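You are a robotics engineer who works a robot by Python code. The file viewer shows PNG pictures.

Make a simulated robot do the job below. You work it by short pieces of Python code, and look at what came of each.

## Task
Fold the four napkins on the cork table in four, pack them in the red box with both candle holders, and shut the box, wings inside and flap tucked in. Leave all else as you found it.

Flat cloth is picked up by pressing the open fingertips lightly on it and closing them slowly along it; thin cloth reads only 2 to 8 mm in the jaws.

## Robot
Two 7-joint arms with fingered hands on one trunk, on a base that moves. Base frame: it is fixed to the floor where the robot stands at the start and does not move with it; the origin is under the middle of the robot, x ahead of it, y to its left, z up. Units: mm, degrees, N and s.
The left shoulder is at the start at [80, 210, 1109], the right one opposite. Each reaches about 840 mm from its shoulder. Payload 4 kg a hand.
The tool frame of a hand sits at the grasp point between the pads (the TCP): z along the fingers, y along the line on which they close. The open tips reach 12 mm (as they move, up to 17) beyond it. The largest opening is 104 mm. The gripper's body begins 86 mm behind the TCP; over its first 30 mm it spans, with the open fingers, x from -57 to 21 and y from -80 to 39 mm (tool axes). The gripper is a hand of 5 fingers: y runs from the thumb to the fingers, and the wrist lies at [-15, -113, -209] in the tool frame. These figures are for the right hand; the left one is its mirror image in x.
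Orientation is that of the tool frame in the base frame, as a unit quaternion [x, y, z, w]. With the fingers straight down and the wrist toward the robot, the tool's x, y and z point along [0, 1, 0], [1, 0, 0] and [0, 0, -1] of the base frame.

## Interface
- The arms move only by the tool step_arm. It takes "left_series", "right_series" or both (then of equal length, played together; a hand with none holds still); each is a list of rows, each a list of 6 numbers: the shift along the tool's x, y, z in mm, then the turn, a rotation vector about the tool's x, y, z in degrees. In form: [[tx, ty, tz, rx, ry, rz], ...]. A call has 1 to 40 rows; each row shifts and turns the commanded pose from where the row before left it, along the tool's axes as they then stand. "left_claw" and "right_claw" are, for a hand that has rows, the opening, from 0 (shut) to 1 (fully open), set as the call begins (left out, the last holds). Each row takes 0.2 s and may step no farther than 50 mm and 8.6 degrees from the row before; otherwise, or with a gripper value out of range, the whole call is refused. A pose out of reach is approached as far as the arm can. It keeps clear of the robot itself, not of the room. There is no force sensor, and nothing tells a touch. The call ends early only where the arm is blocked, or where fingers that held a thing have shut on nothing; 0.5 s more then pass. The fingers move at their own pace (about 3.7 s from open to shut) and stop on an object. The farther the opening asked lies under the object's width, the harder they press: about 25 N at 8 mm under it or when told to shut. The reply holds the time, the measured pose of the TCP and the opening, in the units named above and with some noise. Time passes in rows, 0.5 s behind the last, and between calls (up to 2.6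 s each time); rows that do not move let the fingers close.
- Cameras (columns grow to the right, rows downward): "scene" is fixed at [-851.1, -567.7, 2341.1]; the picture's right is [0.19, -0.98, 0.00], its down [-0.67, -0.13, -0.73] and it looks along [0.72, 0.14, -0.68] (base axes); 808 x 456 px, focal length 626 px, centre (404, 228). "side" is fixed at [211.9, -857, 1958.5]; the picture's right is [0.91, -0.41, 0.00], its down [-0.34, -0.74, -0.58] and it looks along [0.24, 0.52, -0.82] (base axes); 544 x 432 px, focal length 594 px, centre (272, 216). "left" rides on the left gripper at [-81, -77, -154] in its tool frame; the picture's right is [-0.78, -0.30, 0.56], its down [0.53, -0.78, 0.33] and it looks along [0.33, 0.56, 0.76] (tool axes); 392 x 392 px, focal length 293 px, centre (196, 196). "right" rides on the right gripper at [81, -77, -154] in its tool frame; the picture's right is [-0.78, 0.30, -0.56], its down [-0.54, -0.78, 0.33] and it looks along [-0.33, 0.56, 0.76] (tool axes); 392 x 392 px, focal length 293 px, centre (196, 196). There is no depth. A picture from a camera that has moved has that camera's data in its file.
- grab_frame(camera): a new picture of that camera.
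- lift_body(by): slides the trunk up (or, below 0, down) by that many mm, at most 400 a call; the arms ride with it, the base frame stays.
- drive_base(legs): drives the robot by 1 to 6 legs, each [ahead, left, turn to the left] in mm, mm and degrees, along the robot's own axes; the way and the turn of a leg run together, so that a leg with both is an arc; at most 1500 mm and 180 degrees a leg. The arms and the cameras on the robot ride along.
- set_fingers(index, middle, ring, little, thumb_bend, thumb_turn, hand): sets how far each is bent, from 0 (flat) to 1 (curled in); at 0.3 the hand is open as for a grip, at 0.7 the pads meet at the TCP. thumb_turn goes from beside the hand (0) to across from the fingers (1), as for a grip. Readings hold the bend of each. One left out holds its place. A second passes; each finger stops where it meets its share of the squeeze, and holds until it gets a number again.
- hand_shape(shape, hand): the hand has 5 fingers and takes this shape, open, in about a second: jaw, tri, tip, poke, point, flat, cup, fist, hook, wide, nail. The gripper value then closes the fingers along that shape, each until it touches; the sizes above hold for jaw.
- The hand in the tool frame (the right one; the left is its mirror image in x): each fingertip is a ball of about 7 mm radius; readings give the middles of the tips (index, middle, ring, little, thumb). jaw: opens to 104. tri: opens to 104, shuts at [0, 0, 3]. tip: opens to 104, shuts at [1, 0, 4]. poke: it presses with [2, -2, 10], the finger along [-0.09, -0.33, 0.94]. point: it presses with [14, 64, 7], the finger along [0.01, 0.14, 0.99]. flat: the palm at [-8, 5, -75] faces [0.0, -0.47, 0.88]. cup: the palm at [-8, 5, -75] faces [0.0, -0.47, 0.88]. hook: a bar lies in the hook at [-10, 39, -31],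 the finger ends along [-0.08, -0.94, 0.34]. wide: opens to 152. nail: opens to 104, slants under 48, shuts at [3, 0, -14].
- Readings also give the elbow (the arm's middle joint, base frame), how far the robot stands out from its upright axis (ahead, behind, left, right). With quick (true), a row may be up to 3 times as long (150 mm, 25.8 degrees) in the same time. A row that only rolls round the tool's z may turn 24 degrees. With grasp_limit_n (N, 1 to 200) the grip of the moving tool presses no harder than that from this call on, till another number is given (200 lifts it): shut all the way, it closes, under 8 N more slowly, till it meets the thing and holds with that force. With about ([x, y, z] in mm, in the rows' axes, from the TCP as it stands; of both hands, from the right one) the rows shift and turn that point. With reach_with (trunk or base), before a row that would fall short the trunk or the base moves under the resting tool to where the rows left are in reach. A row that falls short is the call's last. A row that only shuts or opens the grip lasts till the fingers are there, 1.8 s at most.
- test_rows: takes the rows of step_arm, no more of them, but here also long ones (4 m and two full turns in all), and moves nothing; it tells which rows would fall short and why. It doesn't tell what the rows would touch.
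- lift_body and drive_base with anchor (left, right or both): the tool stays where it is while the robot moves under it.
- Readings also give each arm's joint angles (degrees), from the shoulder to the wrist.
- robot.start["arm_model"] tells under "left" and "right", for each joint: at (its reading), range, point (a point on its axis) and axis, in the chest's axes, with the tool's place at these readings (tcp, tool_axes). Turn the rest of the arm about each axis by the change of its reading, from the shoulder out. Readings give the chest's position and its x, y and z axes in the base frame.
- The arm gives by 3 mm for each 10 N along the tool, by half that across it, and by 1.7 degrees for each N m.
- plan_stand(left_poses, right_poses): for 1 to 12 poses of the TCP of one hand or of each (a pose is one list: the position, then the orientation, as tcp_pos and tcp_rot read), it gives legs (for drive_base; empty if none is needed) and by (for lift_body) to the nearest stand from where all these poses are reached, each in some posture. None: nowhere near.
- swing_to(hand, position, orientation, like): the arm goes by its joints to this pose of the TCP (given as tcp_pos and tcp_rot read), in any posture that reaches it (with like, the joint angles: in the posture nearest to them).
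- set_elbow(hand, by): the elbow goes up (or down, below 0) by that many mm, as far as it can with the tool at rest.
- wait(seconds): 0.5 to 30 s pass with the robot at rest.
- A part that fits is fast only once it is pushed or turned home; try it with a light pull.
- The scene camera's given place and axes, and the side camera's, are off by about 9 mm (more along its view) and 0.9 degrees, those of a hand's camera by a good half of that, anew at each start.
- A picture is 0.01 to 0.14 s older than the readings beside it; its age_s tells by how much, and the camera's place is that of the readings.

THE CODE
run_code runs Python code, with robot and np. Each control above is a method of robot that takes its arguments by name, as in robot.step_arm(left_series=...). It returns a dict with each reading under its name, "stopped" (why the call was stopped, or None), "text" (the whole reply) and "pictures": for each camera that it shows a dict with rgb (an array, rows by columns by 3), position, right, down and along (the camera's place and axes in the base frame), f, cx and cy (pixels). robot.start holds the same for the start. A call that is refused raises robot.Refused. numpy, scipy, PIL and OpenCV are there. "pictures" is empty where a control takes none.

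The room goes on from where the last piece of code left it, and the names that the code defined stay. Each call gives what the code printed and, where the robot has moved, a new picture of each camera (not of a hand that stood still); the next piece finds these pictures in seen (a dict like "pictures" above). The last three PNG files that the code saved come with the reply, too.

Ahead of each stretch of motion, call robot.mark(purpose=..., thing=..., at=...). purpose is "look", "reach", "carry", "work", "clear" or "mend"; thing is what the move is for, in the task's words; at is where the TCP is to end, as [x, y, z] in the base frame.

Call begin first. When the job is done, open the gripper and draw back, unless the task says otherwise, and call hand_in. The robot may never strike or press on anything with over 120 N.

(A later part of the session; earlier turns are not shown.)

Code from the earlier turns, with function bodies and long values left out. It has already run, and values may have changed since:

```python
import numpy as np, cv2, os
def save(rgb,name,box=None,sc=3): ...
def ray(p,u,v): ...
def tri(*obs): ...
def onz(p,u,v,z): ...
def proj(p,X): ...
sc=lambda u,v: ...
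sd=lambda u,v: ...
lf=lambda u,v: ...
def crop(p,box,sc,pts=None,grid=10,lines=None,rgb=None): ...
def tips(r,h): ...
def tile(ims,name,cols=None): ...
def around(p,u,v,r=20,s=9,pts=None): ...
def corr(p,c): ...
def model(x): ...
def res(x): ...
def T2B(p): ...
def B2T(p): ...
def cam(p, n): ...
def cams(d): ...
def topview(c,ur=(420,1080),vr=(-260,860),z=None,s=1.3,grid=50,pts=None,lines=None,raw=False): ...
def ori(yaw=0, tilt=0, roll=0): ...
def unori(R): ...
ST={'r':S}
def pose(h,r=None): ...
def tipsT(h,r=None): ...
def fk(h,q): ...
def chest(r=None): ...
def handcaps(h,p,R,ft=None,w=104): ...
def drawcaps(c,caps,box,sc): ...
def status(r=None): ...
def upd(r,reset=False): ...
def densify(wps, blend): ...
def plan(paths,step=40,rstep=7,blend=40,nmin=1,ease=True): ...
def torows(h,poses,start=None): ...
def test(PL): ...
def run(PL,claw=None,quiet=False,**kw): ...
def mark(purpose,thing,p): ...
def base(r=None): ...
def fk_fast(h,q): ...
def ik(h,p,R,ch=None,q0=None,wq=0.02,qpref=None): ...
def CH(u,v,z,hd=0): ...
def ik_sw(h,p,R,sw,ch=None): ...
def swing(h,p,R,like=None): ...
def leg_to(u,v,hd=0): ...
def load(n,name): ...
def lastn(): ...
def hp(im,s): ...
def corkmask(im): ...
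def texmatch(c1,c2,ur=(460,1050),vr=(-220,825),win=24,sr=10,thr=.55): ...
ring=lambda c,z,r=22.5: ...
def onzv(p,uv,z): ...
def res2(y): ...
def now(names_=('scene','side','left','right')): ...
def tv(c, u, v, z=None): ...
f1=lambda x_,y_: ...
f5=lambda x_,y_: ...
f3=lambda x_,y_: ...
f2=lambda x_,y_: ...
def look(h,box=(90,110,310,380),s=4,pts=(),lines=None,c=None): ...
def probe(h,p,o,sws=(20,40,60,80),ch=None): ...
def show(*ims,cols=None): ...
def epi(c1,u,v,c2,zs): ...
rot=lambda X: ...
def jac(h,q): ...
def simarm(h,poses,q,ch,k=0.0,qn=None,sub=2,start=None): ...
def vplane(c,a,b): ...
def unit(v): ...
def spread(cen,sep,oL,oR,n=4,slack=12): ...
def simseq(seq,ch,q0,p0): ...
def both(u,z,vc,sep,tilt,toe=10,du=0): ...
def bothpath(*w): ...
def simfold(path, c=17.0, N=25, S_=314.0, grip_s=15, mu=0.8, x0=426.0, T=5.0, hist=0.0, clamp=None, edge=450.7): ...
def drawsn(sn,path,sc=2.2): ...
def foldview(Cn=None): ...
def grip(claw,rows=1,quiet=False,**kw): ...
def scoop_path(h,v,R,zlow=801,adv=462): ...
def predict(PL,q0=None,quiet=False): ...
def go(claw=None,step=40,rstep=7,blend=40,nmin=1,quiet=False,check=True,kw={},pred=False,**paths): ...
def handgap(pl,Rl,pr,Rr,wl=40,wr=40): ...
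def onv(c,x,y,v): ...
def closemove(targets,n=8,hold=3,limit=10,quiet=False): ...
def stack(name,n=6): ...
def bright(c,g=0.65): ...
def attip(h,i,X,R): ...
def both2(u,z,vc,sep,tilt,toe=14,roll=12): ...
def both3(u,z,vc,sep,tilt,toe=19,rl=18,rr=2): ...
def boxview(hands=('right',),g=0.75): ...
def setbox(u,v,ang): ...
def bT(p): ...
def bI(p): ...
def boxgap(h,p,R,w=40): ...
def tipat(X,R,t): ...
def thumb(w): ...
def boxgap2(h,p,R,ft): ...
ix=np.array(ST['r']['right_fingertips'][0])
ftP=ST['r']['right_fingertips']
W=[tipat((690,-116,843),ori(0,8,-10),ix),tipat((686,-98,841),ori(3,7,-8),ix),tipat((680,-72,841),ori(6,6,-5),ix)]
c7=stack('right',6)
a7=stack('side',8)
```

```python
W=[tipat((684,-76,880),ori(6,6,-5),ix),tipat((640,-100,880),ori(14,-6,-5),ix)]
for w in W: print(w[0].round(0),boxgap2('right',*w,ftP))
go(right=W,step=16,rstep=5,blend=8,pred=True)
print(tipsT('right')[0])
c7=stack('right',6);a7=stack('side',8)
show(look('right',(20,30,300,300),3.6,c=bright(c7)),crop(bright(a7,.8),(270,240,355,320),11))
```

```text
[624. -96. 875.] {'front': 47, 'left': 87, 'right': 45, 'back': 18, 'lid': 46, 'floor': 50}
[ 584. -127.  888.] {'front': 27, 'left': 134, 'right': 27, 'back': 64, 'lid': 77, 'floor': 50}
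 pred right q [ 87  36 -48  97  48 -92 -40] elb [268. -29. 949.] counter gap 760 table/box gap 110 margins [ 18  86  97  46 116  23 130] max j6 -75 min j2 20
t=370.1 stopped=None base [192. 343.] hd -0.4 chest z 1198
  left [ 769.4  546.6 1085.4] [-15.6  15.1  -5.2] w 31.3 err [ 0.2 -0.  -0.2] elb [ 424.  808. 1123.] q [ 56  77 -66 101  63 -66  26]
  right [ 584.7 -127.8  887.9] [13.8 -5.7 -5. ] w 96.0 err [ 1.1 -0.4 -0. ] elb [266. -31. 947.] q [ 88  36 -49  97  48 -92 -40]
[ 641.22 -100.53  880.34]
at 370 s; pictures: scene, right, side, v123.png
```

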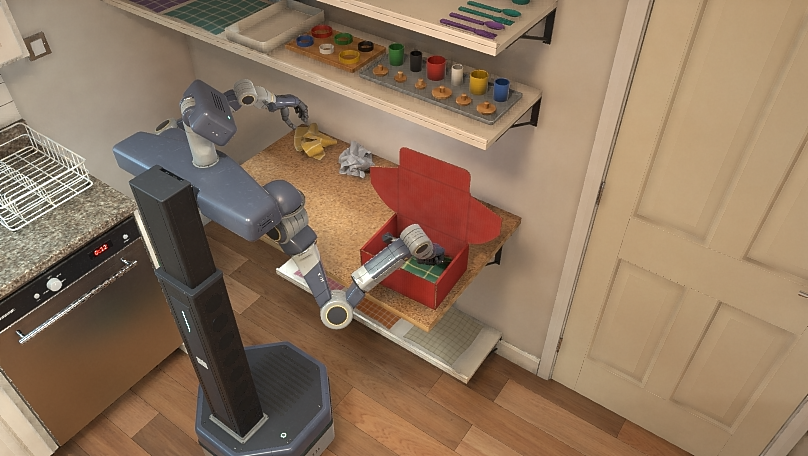

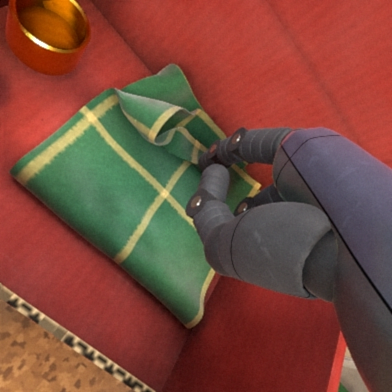

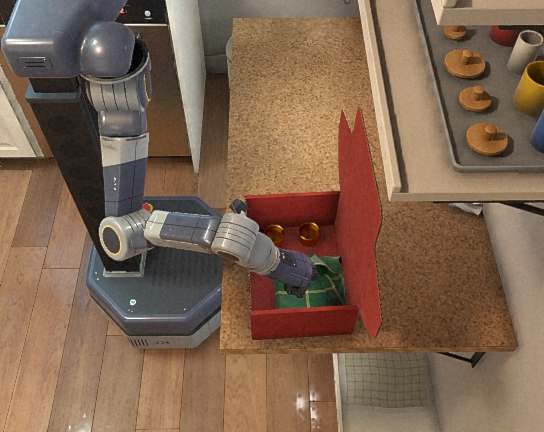

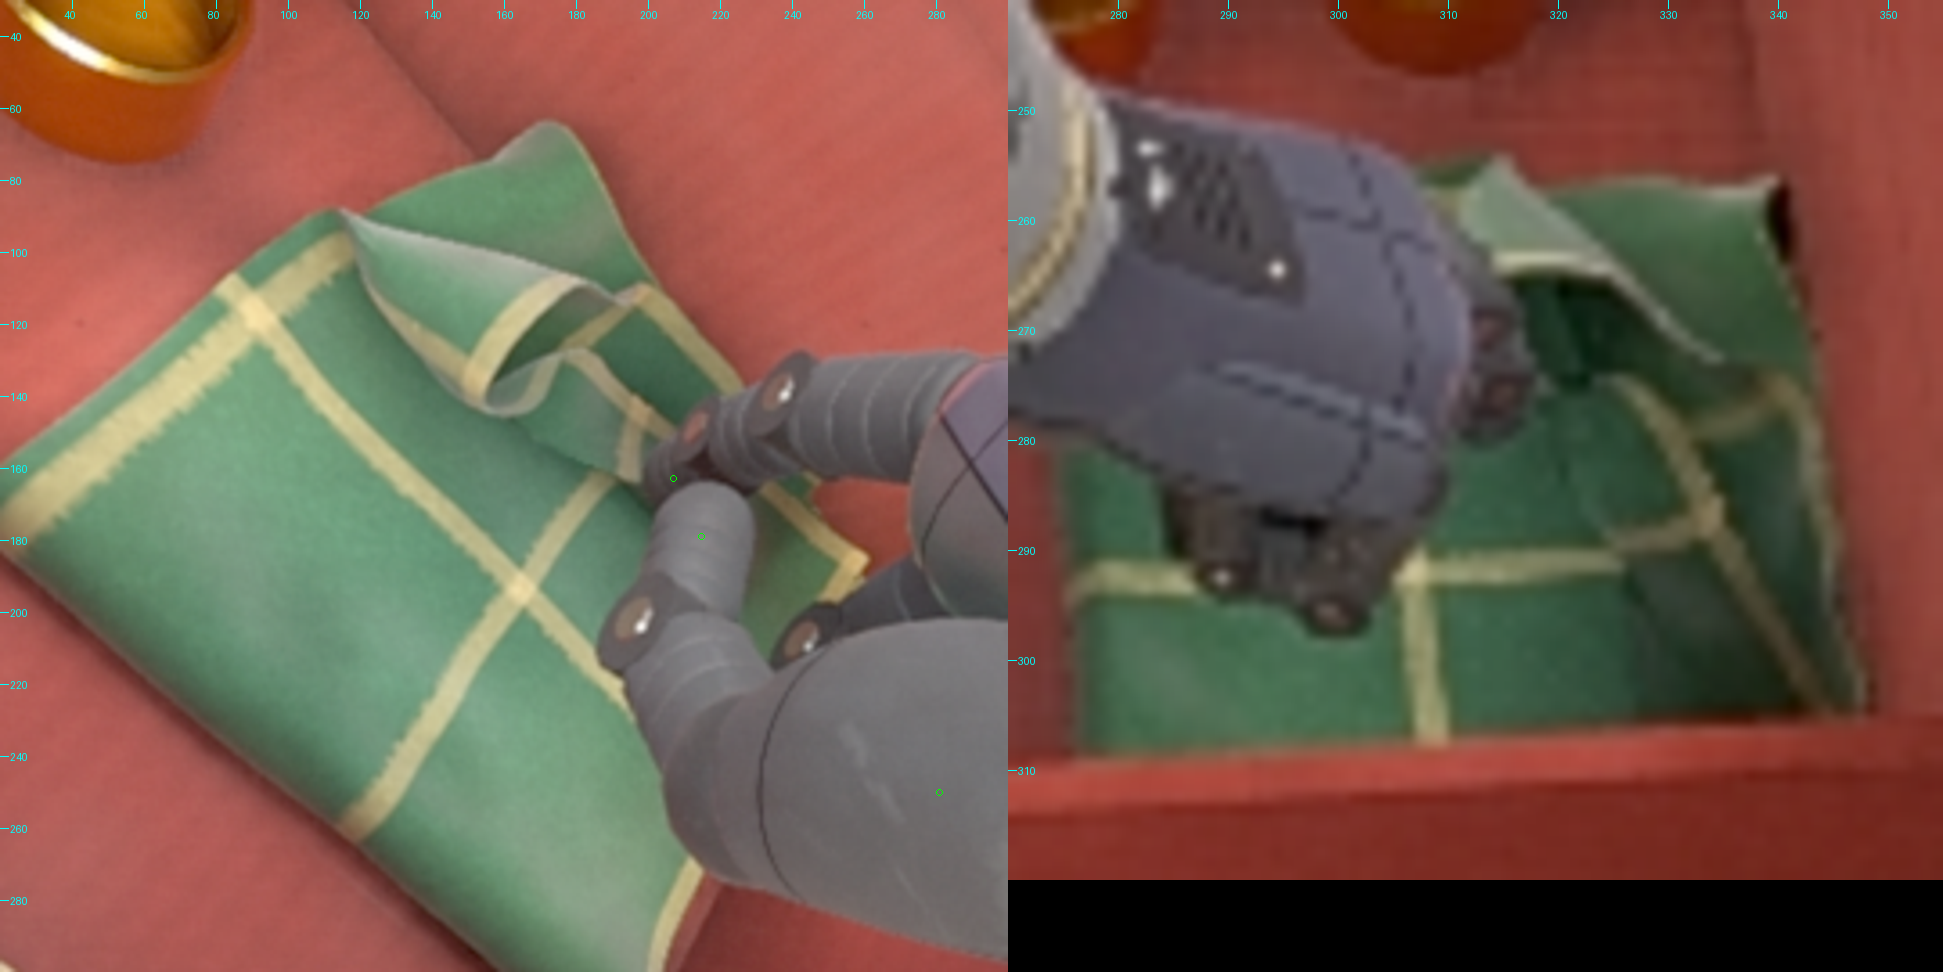

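```python
for p in [(156,144),(168,143),(178,128),(114,89),(140,130),(177,108),(261,186),(196,145)]: print(p,[onz(c7,*p,z) for z in (835,850,865)])
print(tri((c7,178,128),(a7,324,274.5)),tri((c7,177,108),(a7,324.5,264.5)),tri((c7,196,145),(a7,333.5,286.5)),tri((c7,114,89),(a7,314.5,254.3)))
b7=stack('scene',8);show(crop(bright(b7,.8),(400,240,460,290),16))
```

```text
(156, 144) [array([651.2, -71.2, 835. ]), array([640.4, -69.9, 850. ]), array([629.6, -68.6, 865. ])]
(168, 143) [array([661.2, -77.4, 835. ]), array([649.6, -75.6, 850. ]), array([638. , -73.8, 865. ])]
(178, 128) [array([679.9, -74.2, 835. ]), array([666.9, -72.7, 850. ]), array([653.9, -71.2, 865. ])]
(114, 89) [array([654.7, -20. , 835. ]), array([643.6, -22.6, 850. ]), array([632.5, -25.3, 865. ])]
(140, 130) [array([648.2, -55. , 835. ]), array([637.6, -55. , 850. ]), array([627. , -54.9, 865. ])]
(177, 108) [array([693.5, -61.3, 835. ]), array([679.5, -60.7, 850. ]), array([665.4, -60.2, 865. ])]
(261, 186) [array([ 718.1, -175. ,  835. ]), array([ 702.1, -165.7,  850. ]), array([ 686.2, -156.5,  865. ])]
(196, 145) [array([683.8, -95.9, 835. ]), array([670.5, -92.7, 850. ]), array([657.2, -89.5, 865. ])]
(array([669.1, -73.5, 846.7]), [0.8, 0.8]) (array([669. , -59.7, 862.2]), [0.9, 0.9]) (array([687.9, -96. , 831.5]), [1.0, 1.0]) (array([651.4, -20.4, 840. ]), [0.5, 0.5])
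at 370 s; pictures: v124.png
```

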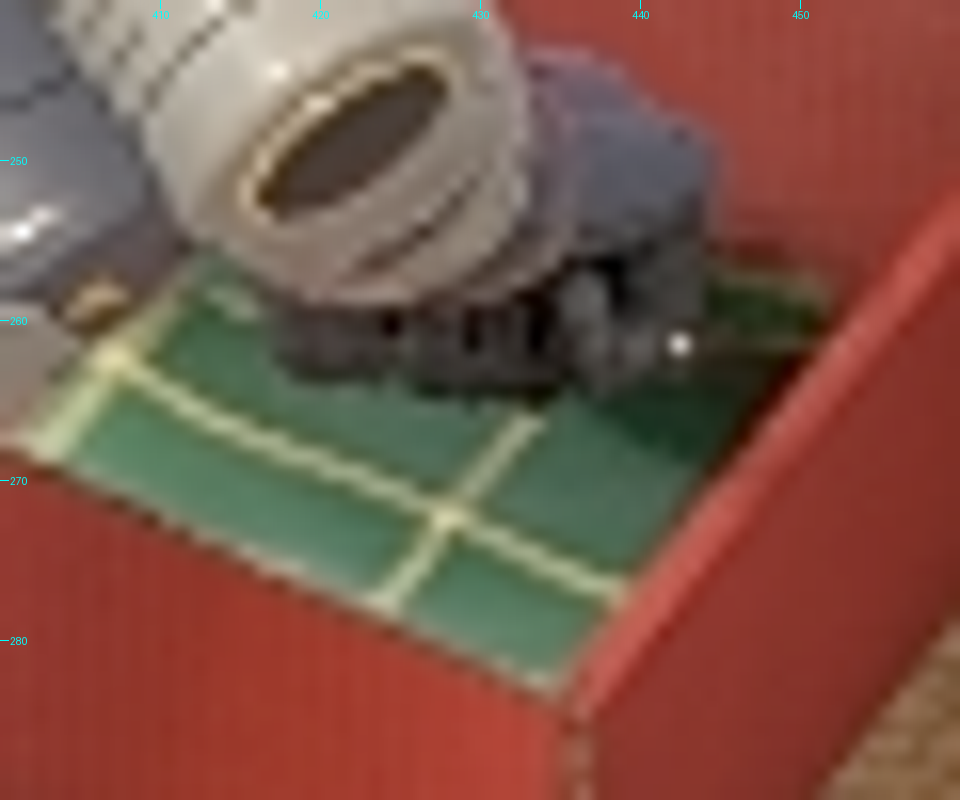

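```python
W=[tipat((622,-76,862),ori(16,-13,-3),ix),tipat((624,-72,837),ori(16,-14,-3),ix),tipat((648,-62,837),ori(16,-4,-3),ix),tipat((672,-50,846),ori(14,4,-3),ix),tipat((692,-40,852),ori(12,8,-2),ix)]
for w in W: print(w[0].round(0),boxgap2('right',*w,ftP))
go(right=W,step=[18,14,9,9,9],rstep=4,blend=6,pred=True)
print(tipsT('right')[0])
c7=stack('right',6);a7=stack('side',8)
show(look('right',(20,30,300,300),3.6,c=bright(c7)),crop(bright(a7,.8),(270,240,355,320),11))
```

```text
[ 568. -105.  877.] {'front': 19, 'left': 120, 'right': 43, 'back': 80, 'lid': 83, 'floor': 32}
[ 570. -101.  853.] {'front': 20, 'left': 99, 'right': 46, 'back': 76, 'lid': 82, 'floor': 7}
[593. -92. 842.] {'front': 26, 'left': 85, 'right': 52, 'back': 54, 'lid': 71, 'floor': 7}
[616. -78. 843.] {'front': 20, 'left': 70, 'right': 61, 'back': 29, 'lid': 58, 'floor': 16}
[635. -66. 844.] {'front': 23, 'left': 59, 'right': 69, 'back': 9, 'lid': 43, 'floor': 22}
 pred right q [ 88  22 -52  97  47 -76 -44] elb [263.  38. 915.] counter gap 770 table/box gap 109 margins [ 17  88  93  49 117  18 127] max j6 -76 min j2 22
t=373.3 stopped=None base [192. 343.] hd -0.4 chest z 1198
  left [ 769.3  546.9 1085.3] [-15.6  15.1  -5.2] w 31.3 err [ 0.1  0.3 -0.3] elb [ 424.  808. 1123.] q [ 56  77 -66 101  63 -66  26]
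  right [636.  -66.  844.2] [12.   7.9 -2. ] w 96.0 err [0.9 0.2 0. ] elb [264.  40. 913.] q [ 87  21 -50  98  47 -76 -44]
[692.96 -39.79 851.88]
at 373 s; pictures: scene, right, side, v125.png
```

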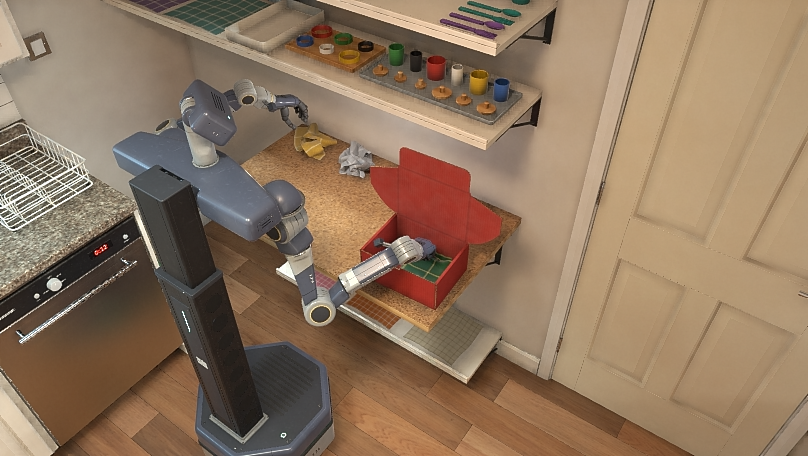

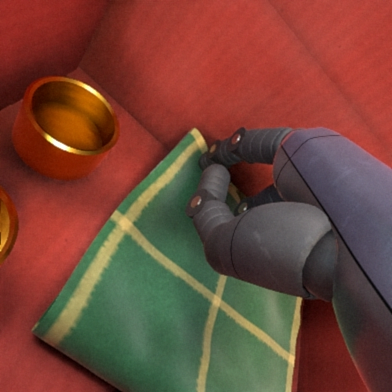

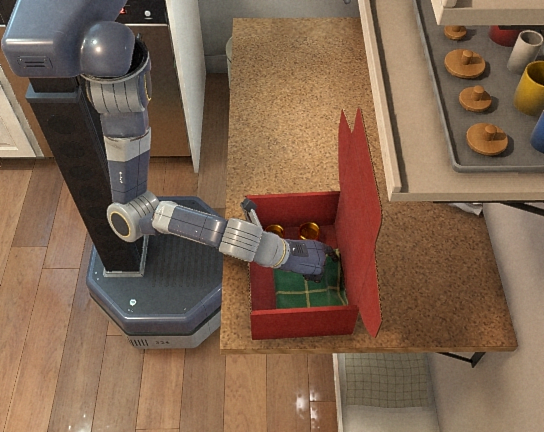

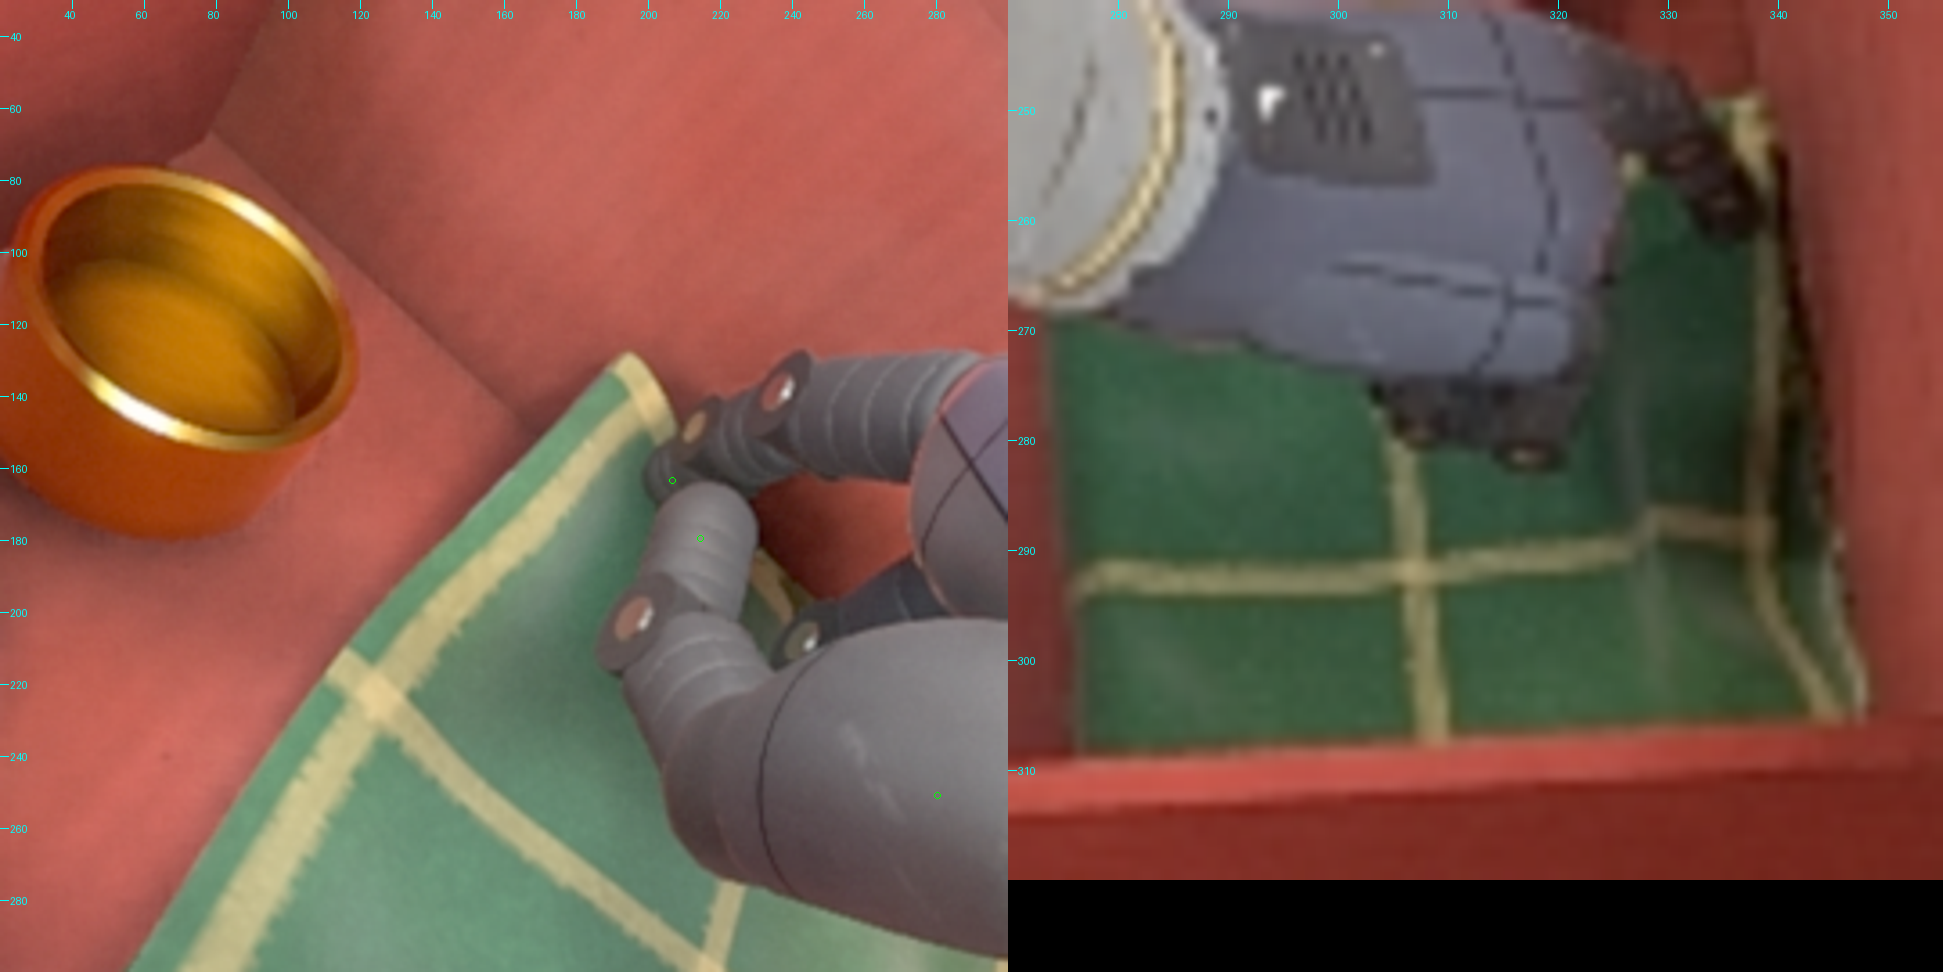

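```python
W=[tipat((690,-42,840),ori(12,8,-2),ix)]
print(boxgap2('right',*W[0],ftP))
go(right=W,step=8,quiet=True)
W=[tipat((680,-40,900),ori(12,8,-2),ix),((590,-10,1010),ori(12,12,0))]
for w in W: print(w[0],boxgap2('right',*w,ftP))
mark('clear','green napkin',W[-1][0])
go(right=W,step=40,blend=25,pred=True)
c7=stack('right',6);a7=stack('side',8);b7=stack('scene',8)
show(look('right',(100,100,392,392),2.8,c=bright(c7)),crop(bright(a7,.8),(245,215,360,320),7),crop(bright(b7,.8),(390,235,460,290),9),cols=2)
```

```text
{'front': 13, 'left': 54, 'right': 67, 'back': 11, 'lid': 50, 'floor': 10}
[623.08 -66.29 892.19] {'front': 51, 'left': 96, 'right': 76, 'back': 21, 'lid': 40, 'floor': 70}
(590, -10, 1010) {'front': 114, 'left': 89, 'right': 189, 'back': 95, 'lid': 55, 'floor': 193}
 pred right q [ 85  35 -42 122  60 -97 -17] elb [276. -21. 943.] counter gap 766 table/box gap 102 margins [ 19  87  97  25 104  18 128] max j6 -77 min j2 21
t=376.4 stopped=None base [192. 343.] hd -0.4 chest z 1198
  left [ 769.5  546.8 1085.3] [-15.6  15.1  -5.2] w 31.3 err [ 0.2  0.2 -0.3] elb [ 423.  807. 1123.] q [ 56  77 -66 101  63 -66  26]
  right [ 591.    -9.1 1009.4] [11.9 11.8  0. ] w 96.0 err [ 1.   0.9 -0.6] elb [272. -26. 944.] q [ 86  35 -43 123  60 -96 -16]
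at 376 s; pictures: scene, right, side, v126.png
```

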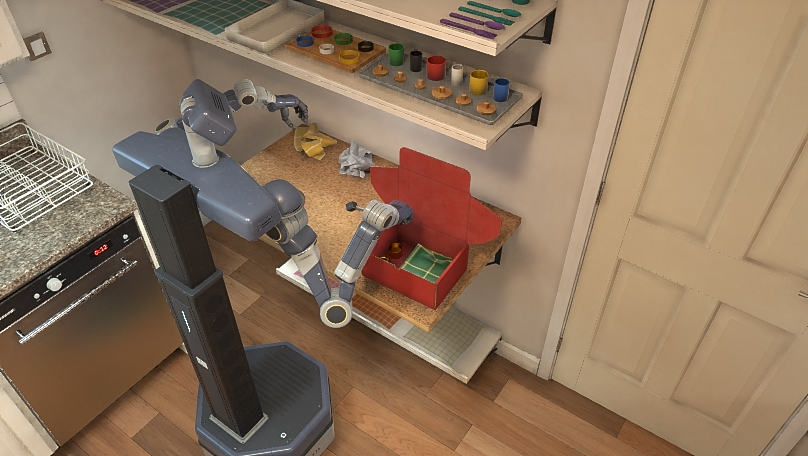

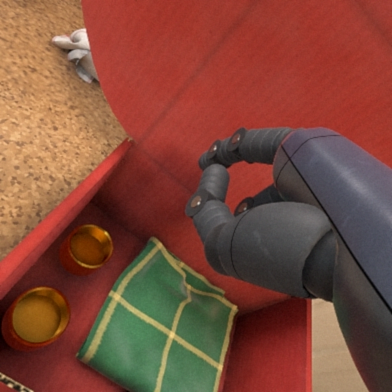

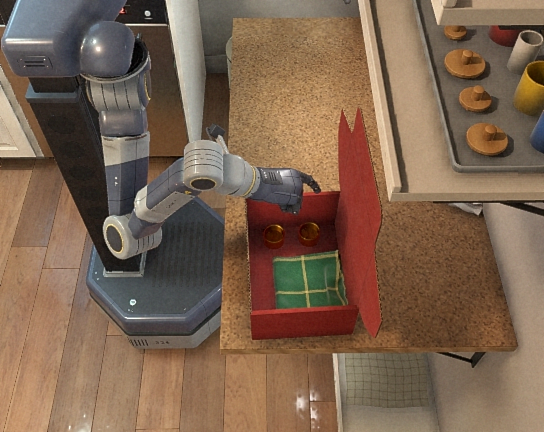

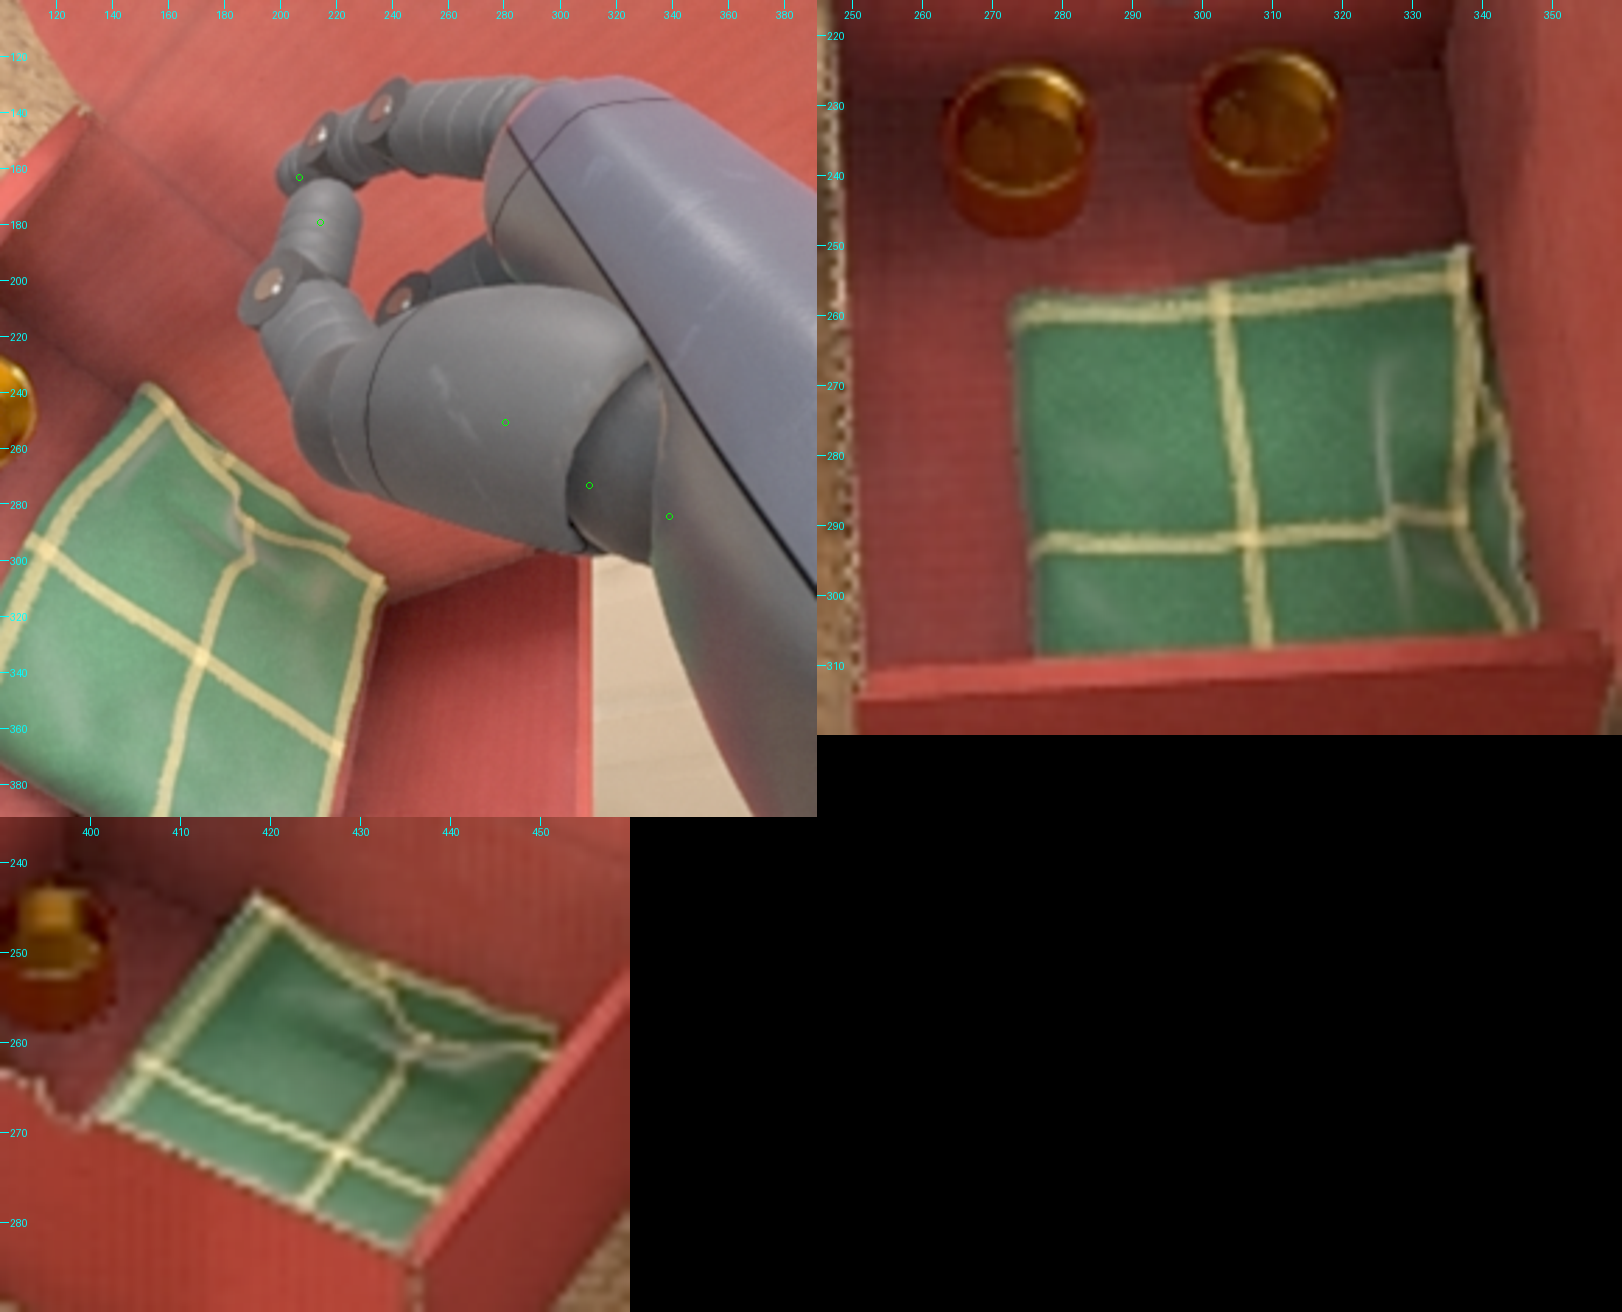

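```python
cl=stack('left',8);b7=stack('scene',8)
show(crop(bright(cl,.8),(100,150,392,360),5.5,grid=20))
show(crop(bright(b7,.9),(280,110,385,190),15))
```

```text
at 376 s; pictures: v127.png, v128.png
```

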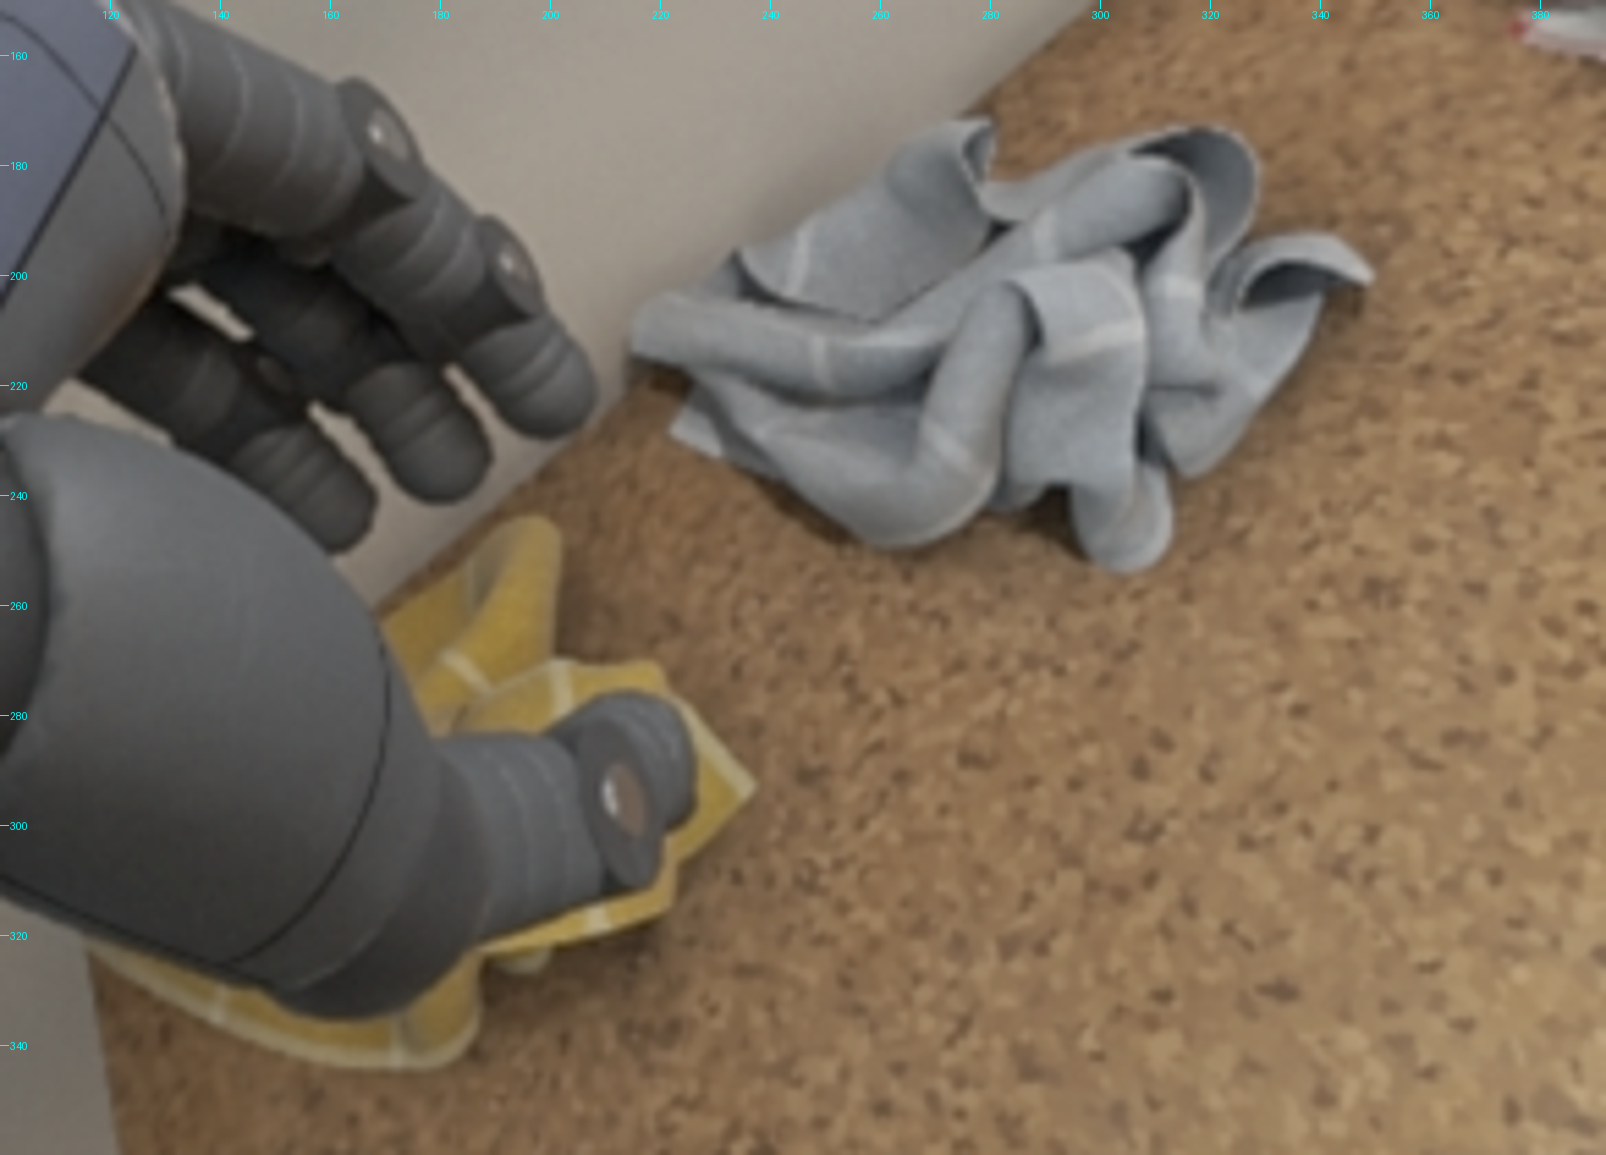

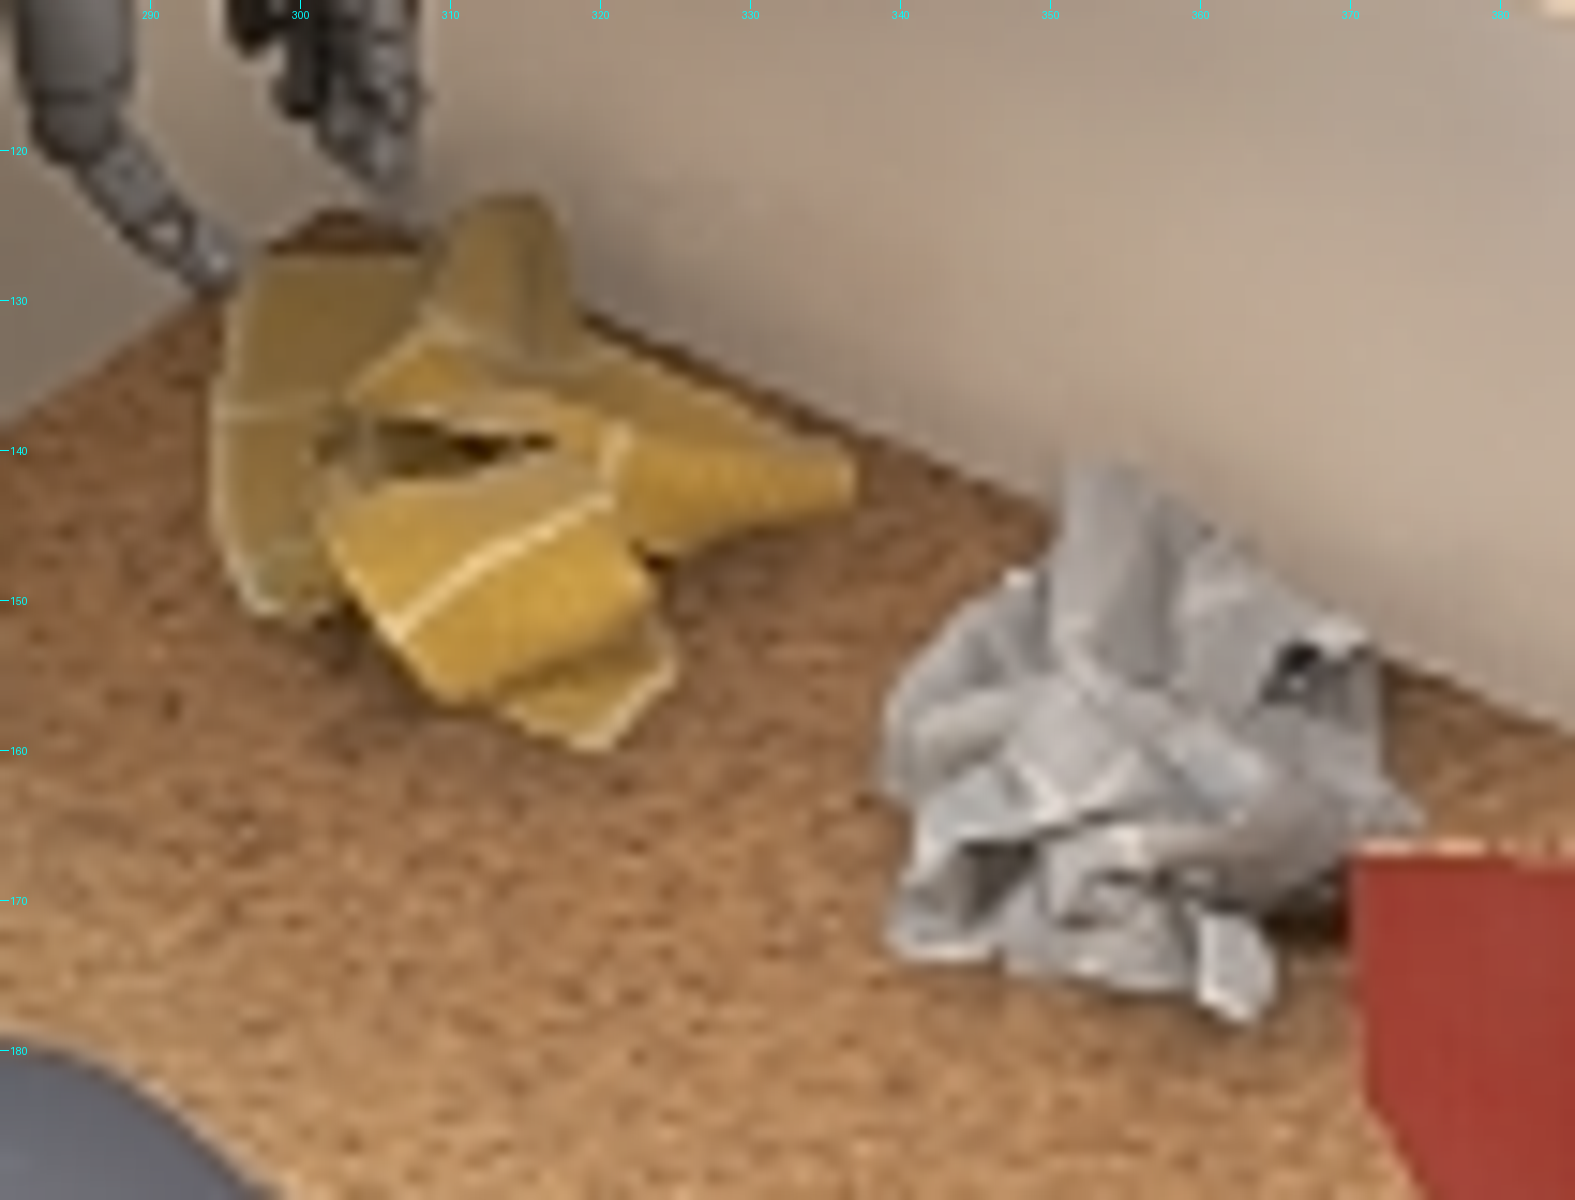

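```python
print(cl['position'],b7['position'])
print('grey tip',tri((cl,349.5,200),(b7,363,178)),tri((cl,349.5,200),(b7,360,176)))
print('grey arch',tri((cl,336,193),(b7,362,171)))
print('yellow tip',tri((cl,237.5,293),(b7,319.5,160)))
print('yellow edge',tri((cl,222,278),(b7,325,155)))
print('yellow stripe',tri((cl,209,318),(b7,306.5,152.5)))
show(crop(bright(cl,.8),(290,160,370,260),12,grid=10))
```

```text
[ 641.18  510.01 1222.83] [-552.77 -858.37 2332.69]
grey tip (array([898.2, 374.5, 827.7]), [0.9, 0.9]) (array([888.1, 379.7, 842.2]), [0.3, 0.3])
grey arch (array([906.7, 384.9, 851. ]), [1.5, 1.5])
yellow tip (array([896.5, 593.4, 822.5]), [0.6, 0.6])
yellow edge (array([941.7, 604.1, 815.4]), [0.5, 0.5])
yellow stripe (array([877.7, 642.8, 849.4]), [0.2, 0.2])
at 376 s; pictures: v129.png
```

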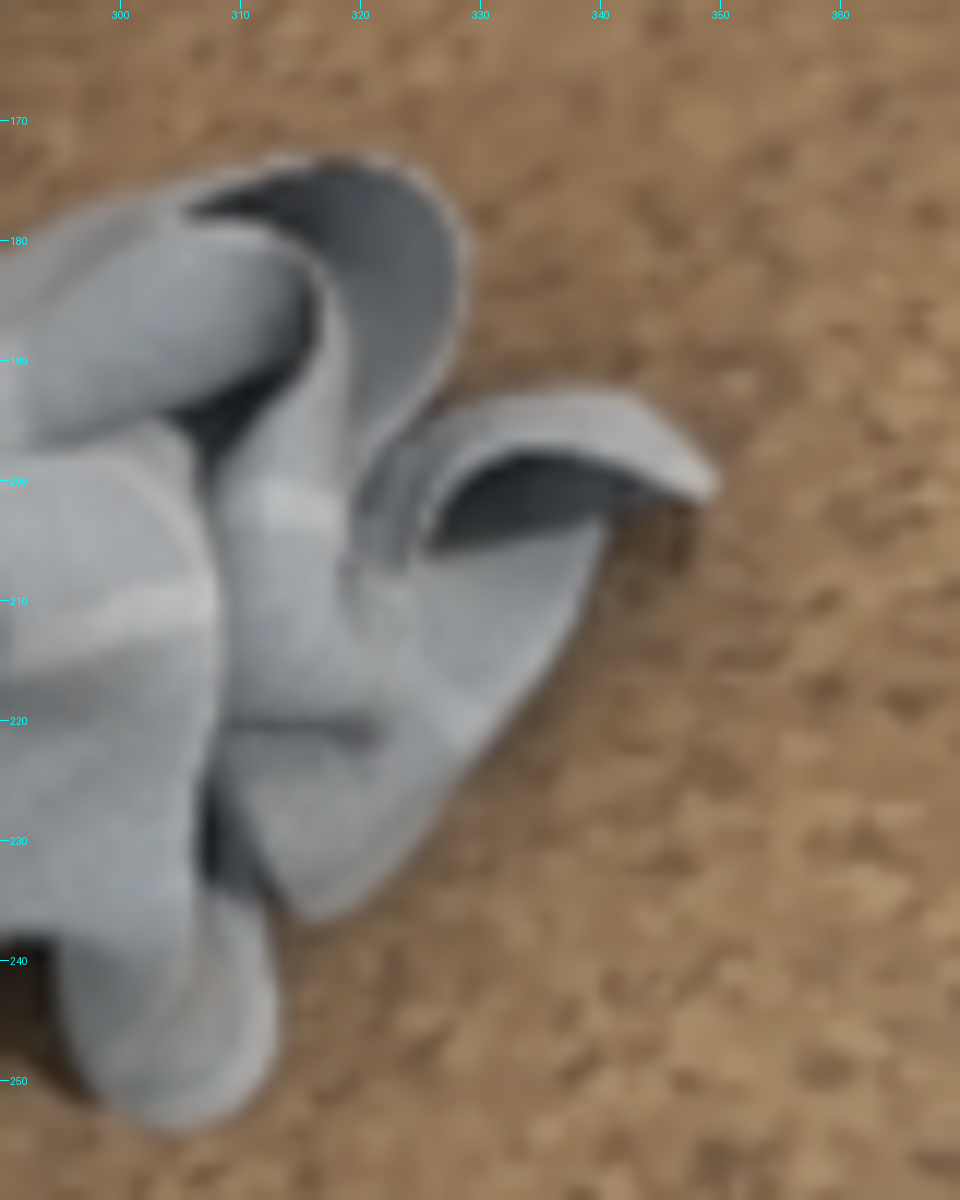

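```python
WL=[((835,440,960),ori(-22,18,0))]
WR=[((610,200,1010),ori(14,20,8))]
PL=plan(dict(left=WL,right=WR));predict(PL)
print(handgap(*WL[0],*WR[0]),boxgap('right',*WR[0],w=104))
from scipy.spatial.transform import Rotation as Rot
def camof(h,p,R):
    s=1 if h=='right' else -1
    c=dict(position=np.array(p,float)+R.apply([81*s,-77,-154]),right=R.apply([-0.78,0.30*s,-0.56*s]),down=R.apply([-0.535*s,-0.78,0.33]),along=R.apply([-0.33*s,0.56,0.76]),f=293,cx=196,cy=196);return c
X=np.array([895,378,840.])
print(proj(camof('left',*WL[0]),X),proj(camof('right',*WR[0]),X))
```

```text
pred left q [ 37  66 -79  86  40 -48  30] elb [ 482.  738. 1071.] counter gap 213 table/box gap 179 margins [ 52  48  68  47 103  50 142] max j6 -48 min j2 66
 pred right q [ 64  19 -63 139  27 -86  11] elb [298.  51. 912.] counter gap 758 table/box gap 80 margins [ 22  85  84   8 105  19 158] max j6 -86 min j2 19
(183, 17, 0) {'front': 131, 'left': 119, 'right': 341, 'back': 129, 'lid': 23, 'floor': 195}
[286.72 226.57] [110.73 137.72]
at 376 s; pictures: none, as the robot has not moved
```

```python
mark('reach','grey napkin',(895,380,840))
go(left=[((845,430,945),ori(-25,18,0))],claw={'left':0.36},pred=True)
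cl2=stack('left',8)
show(crop(bright(cl2,.8),(170,110,370,310),6,grid=10))
```

```text
pred left q [ 35  65 -79  81  43 -44  25] elb [ 487.  729. 1067.] counter gap 213 table/box gap 175 margins [ 53  48  68  47 103  50 145] max j6 -44 min j2 65
t=378.7 stopped=None base [192. 343.] hd -0.4 chest z 1198
  left [845.4 430.8 944.8] [-24.6  17.9   0.1] w 36.5 err [ 0.4  0.8 -0.2] elb [ 485.  729. 1066.] q [ 36  65 -78  82  43 -45  25]
  right [ 590.9   -9.9 1009.4] [11.9 11.8  0. ] w 96.0 err [ 0.9  0.1 -0.6] elb [272. -26. 944.] q [ 86  35 -43 123  60 -96 -16]
at 379 s; pictures: scene, left, side, v130.png
```

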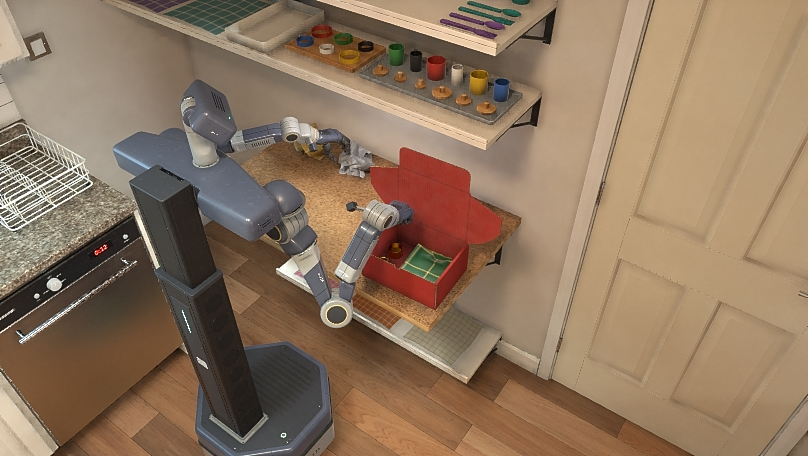

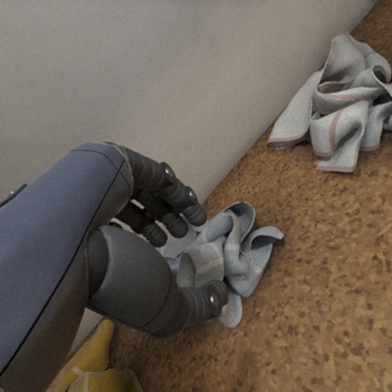

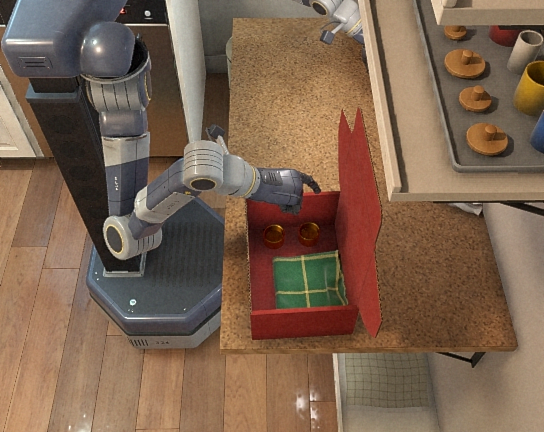

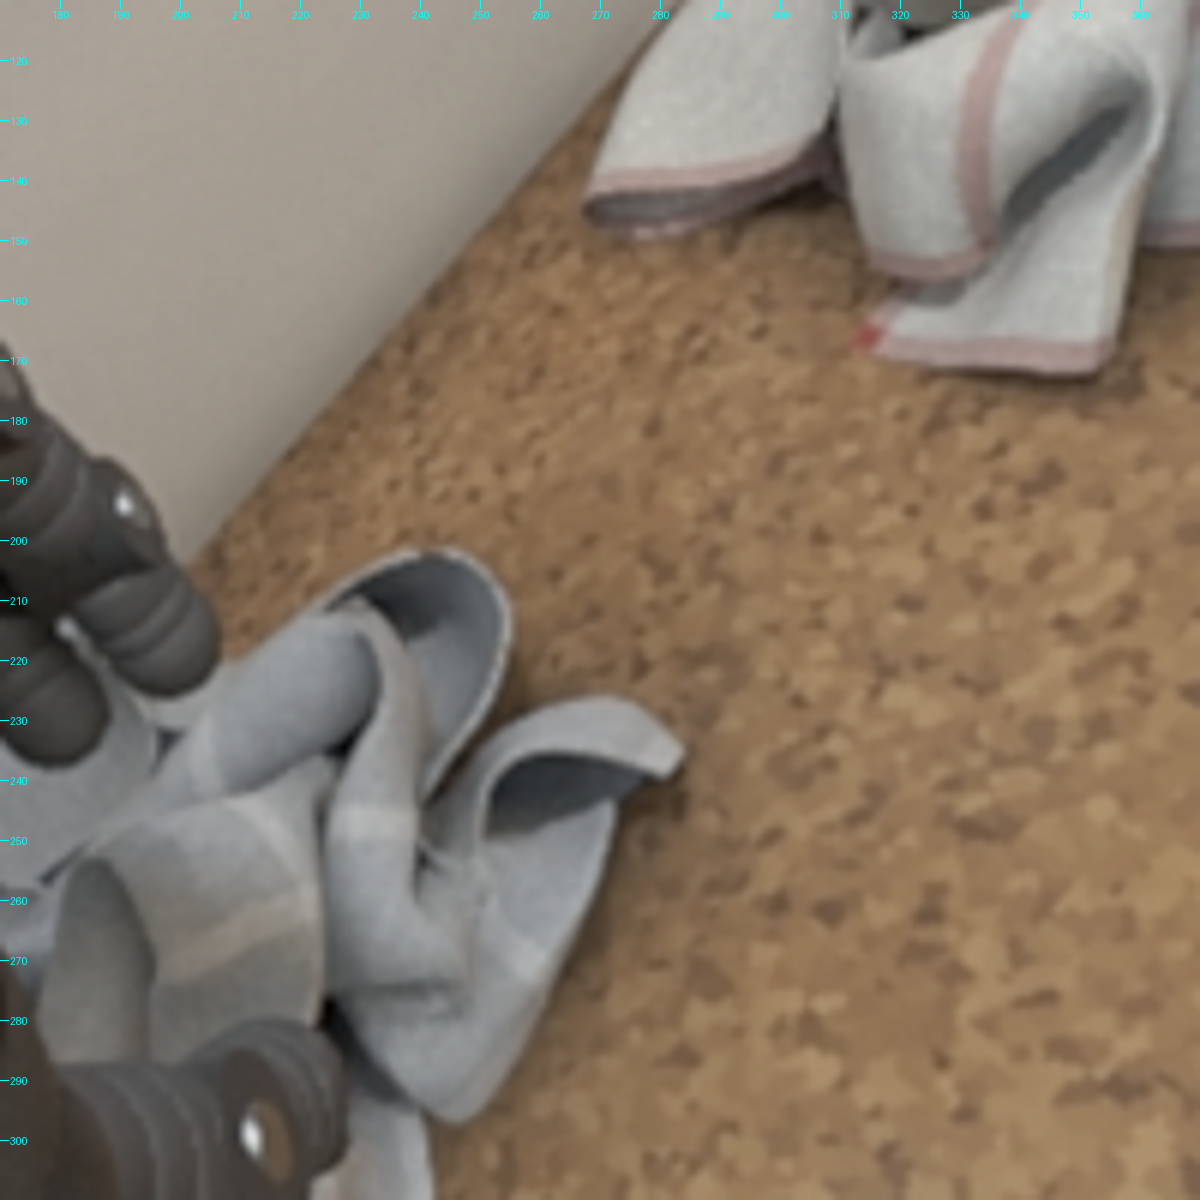

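```python
print(cl2['position'],tri((cl,349.5,200),(cl2,283.5,235.5),(b7,363,178)),tri((cl,349.5,200),(cl2,283.5,235.5)))
W=[((868,392,897),ori(-12,20,0))]
print(camof('left',*W[0])['position'],proj(camof('left',*W[0]),X))
go(left=W,step=30,pred=True)
cl3=stack('left',8)
show(crop(bright(cl3,.8),(150,160,330,340),6.5,grid=10,pts=tipsT('left')))
```

```text
[ 702.55  405.99 1070.1 ] (array([898.5, 374.7, 827.5]), [1.0, 0.5, 0.8]) (array([895.1, 375.9, 831.5]), [0.4, 0.4])
[ 728.86  338.76 1015.38] [244.77 250.97]
 pred left q [ 23  57 -75  73  15 -48  48] elb [ 500.  669. 1029.] counter gap 247 table/box gap 137 margins [ 74  61  69  66 127  67 124] max j6 -45 min j2 57
t=380.0 stopped=None base [192. 343.] hd -0.4 chest z 1198
  left [868.6 392.7 897.3] [-12.  20.  -0.] w 36.5 err [0.6 0.7 0.3] elb [ 497.  669. 1026.] q [ 23  56 -74  74  15 -48  47]
  right [ 590.8  -10.  1009.4] [11.9 11.8  0. ] w 96.0 err [ 0.8  0.  -0.6] elb [272. -26. 944.] q [ 86  35 -43 123  60 -96 -16]
at 380 s; pictures: scene, left, side, v131.png
```

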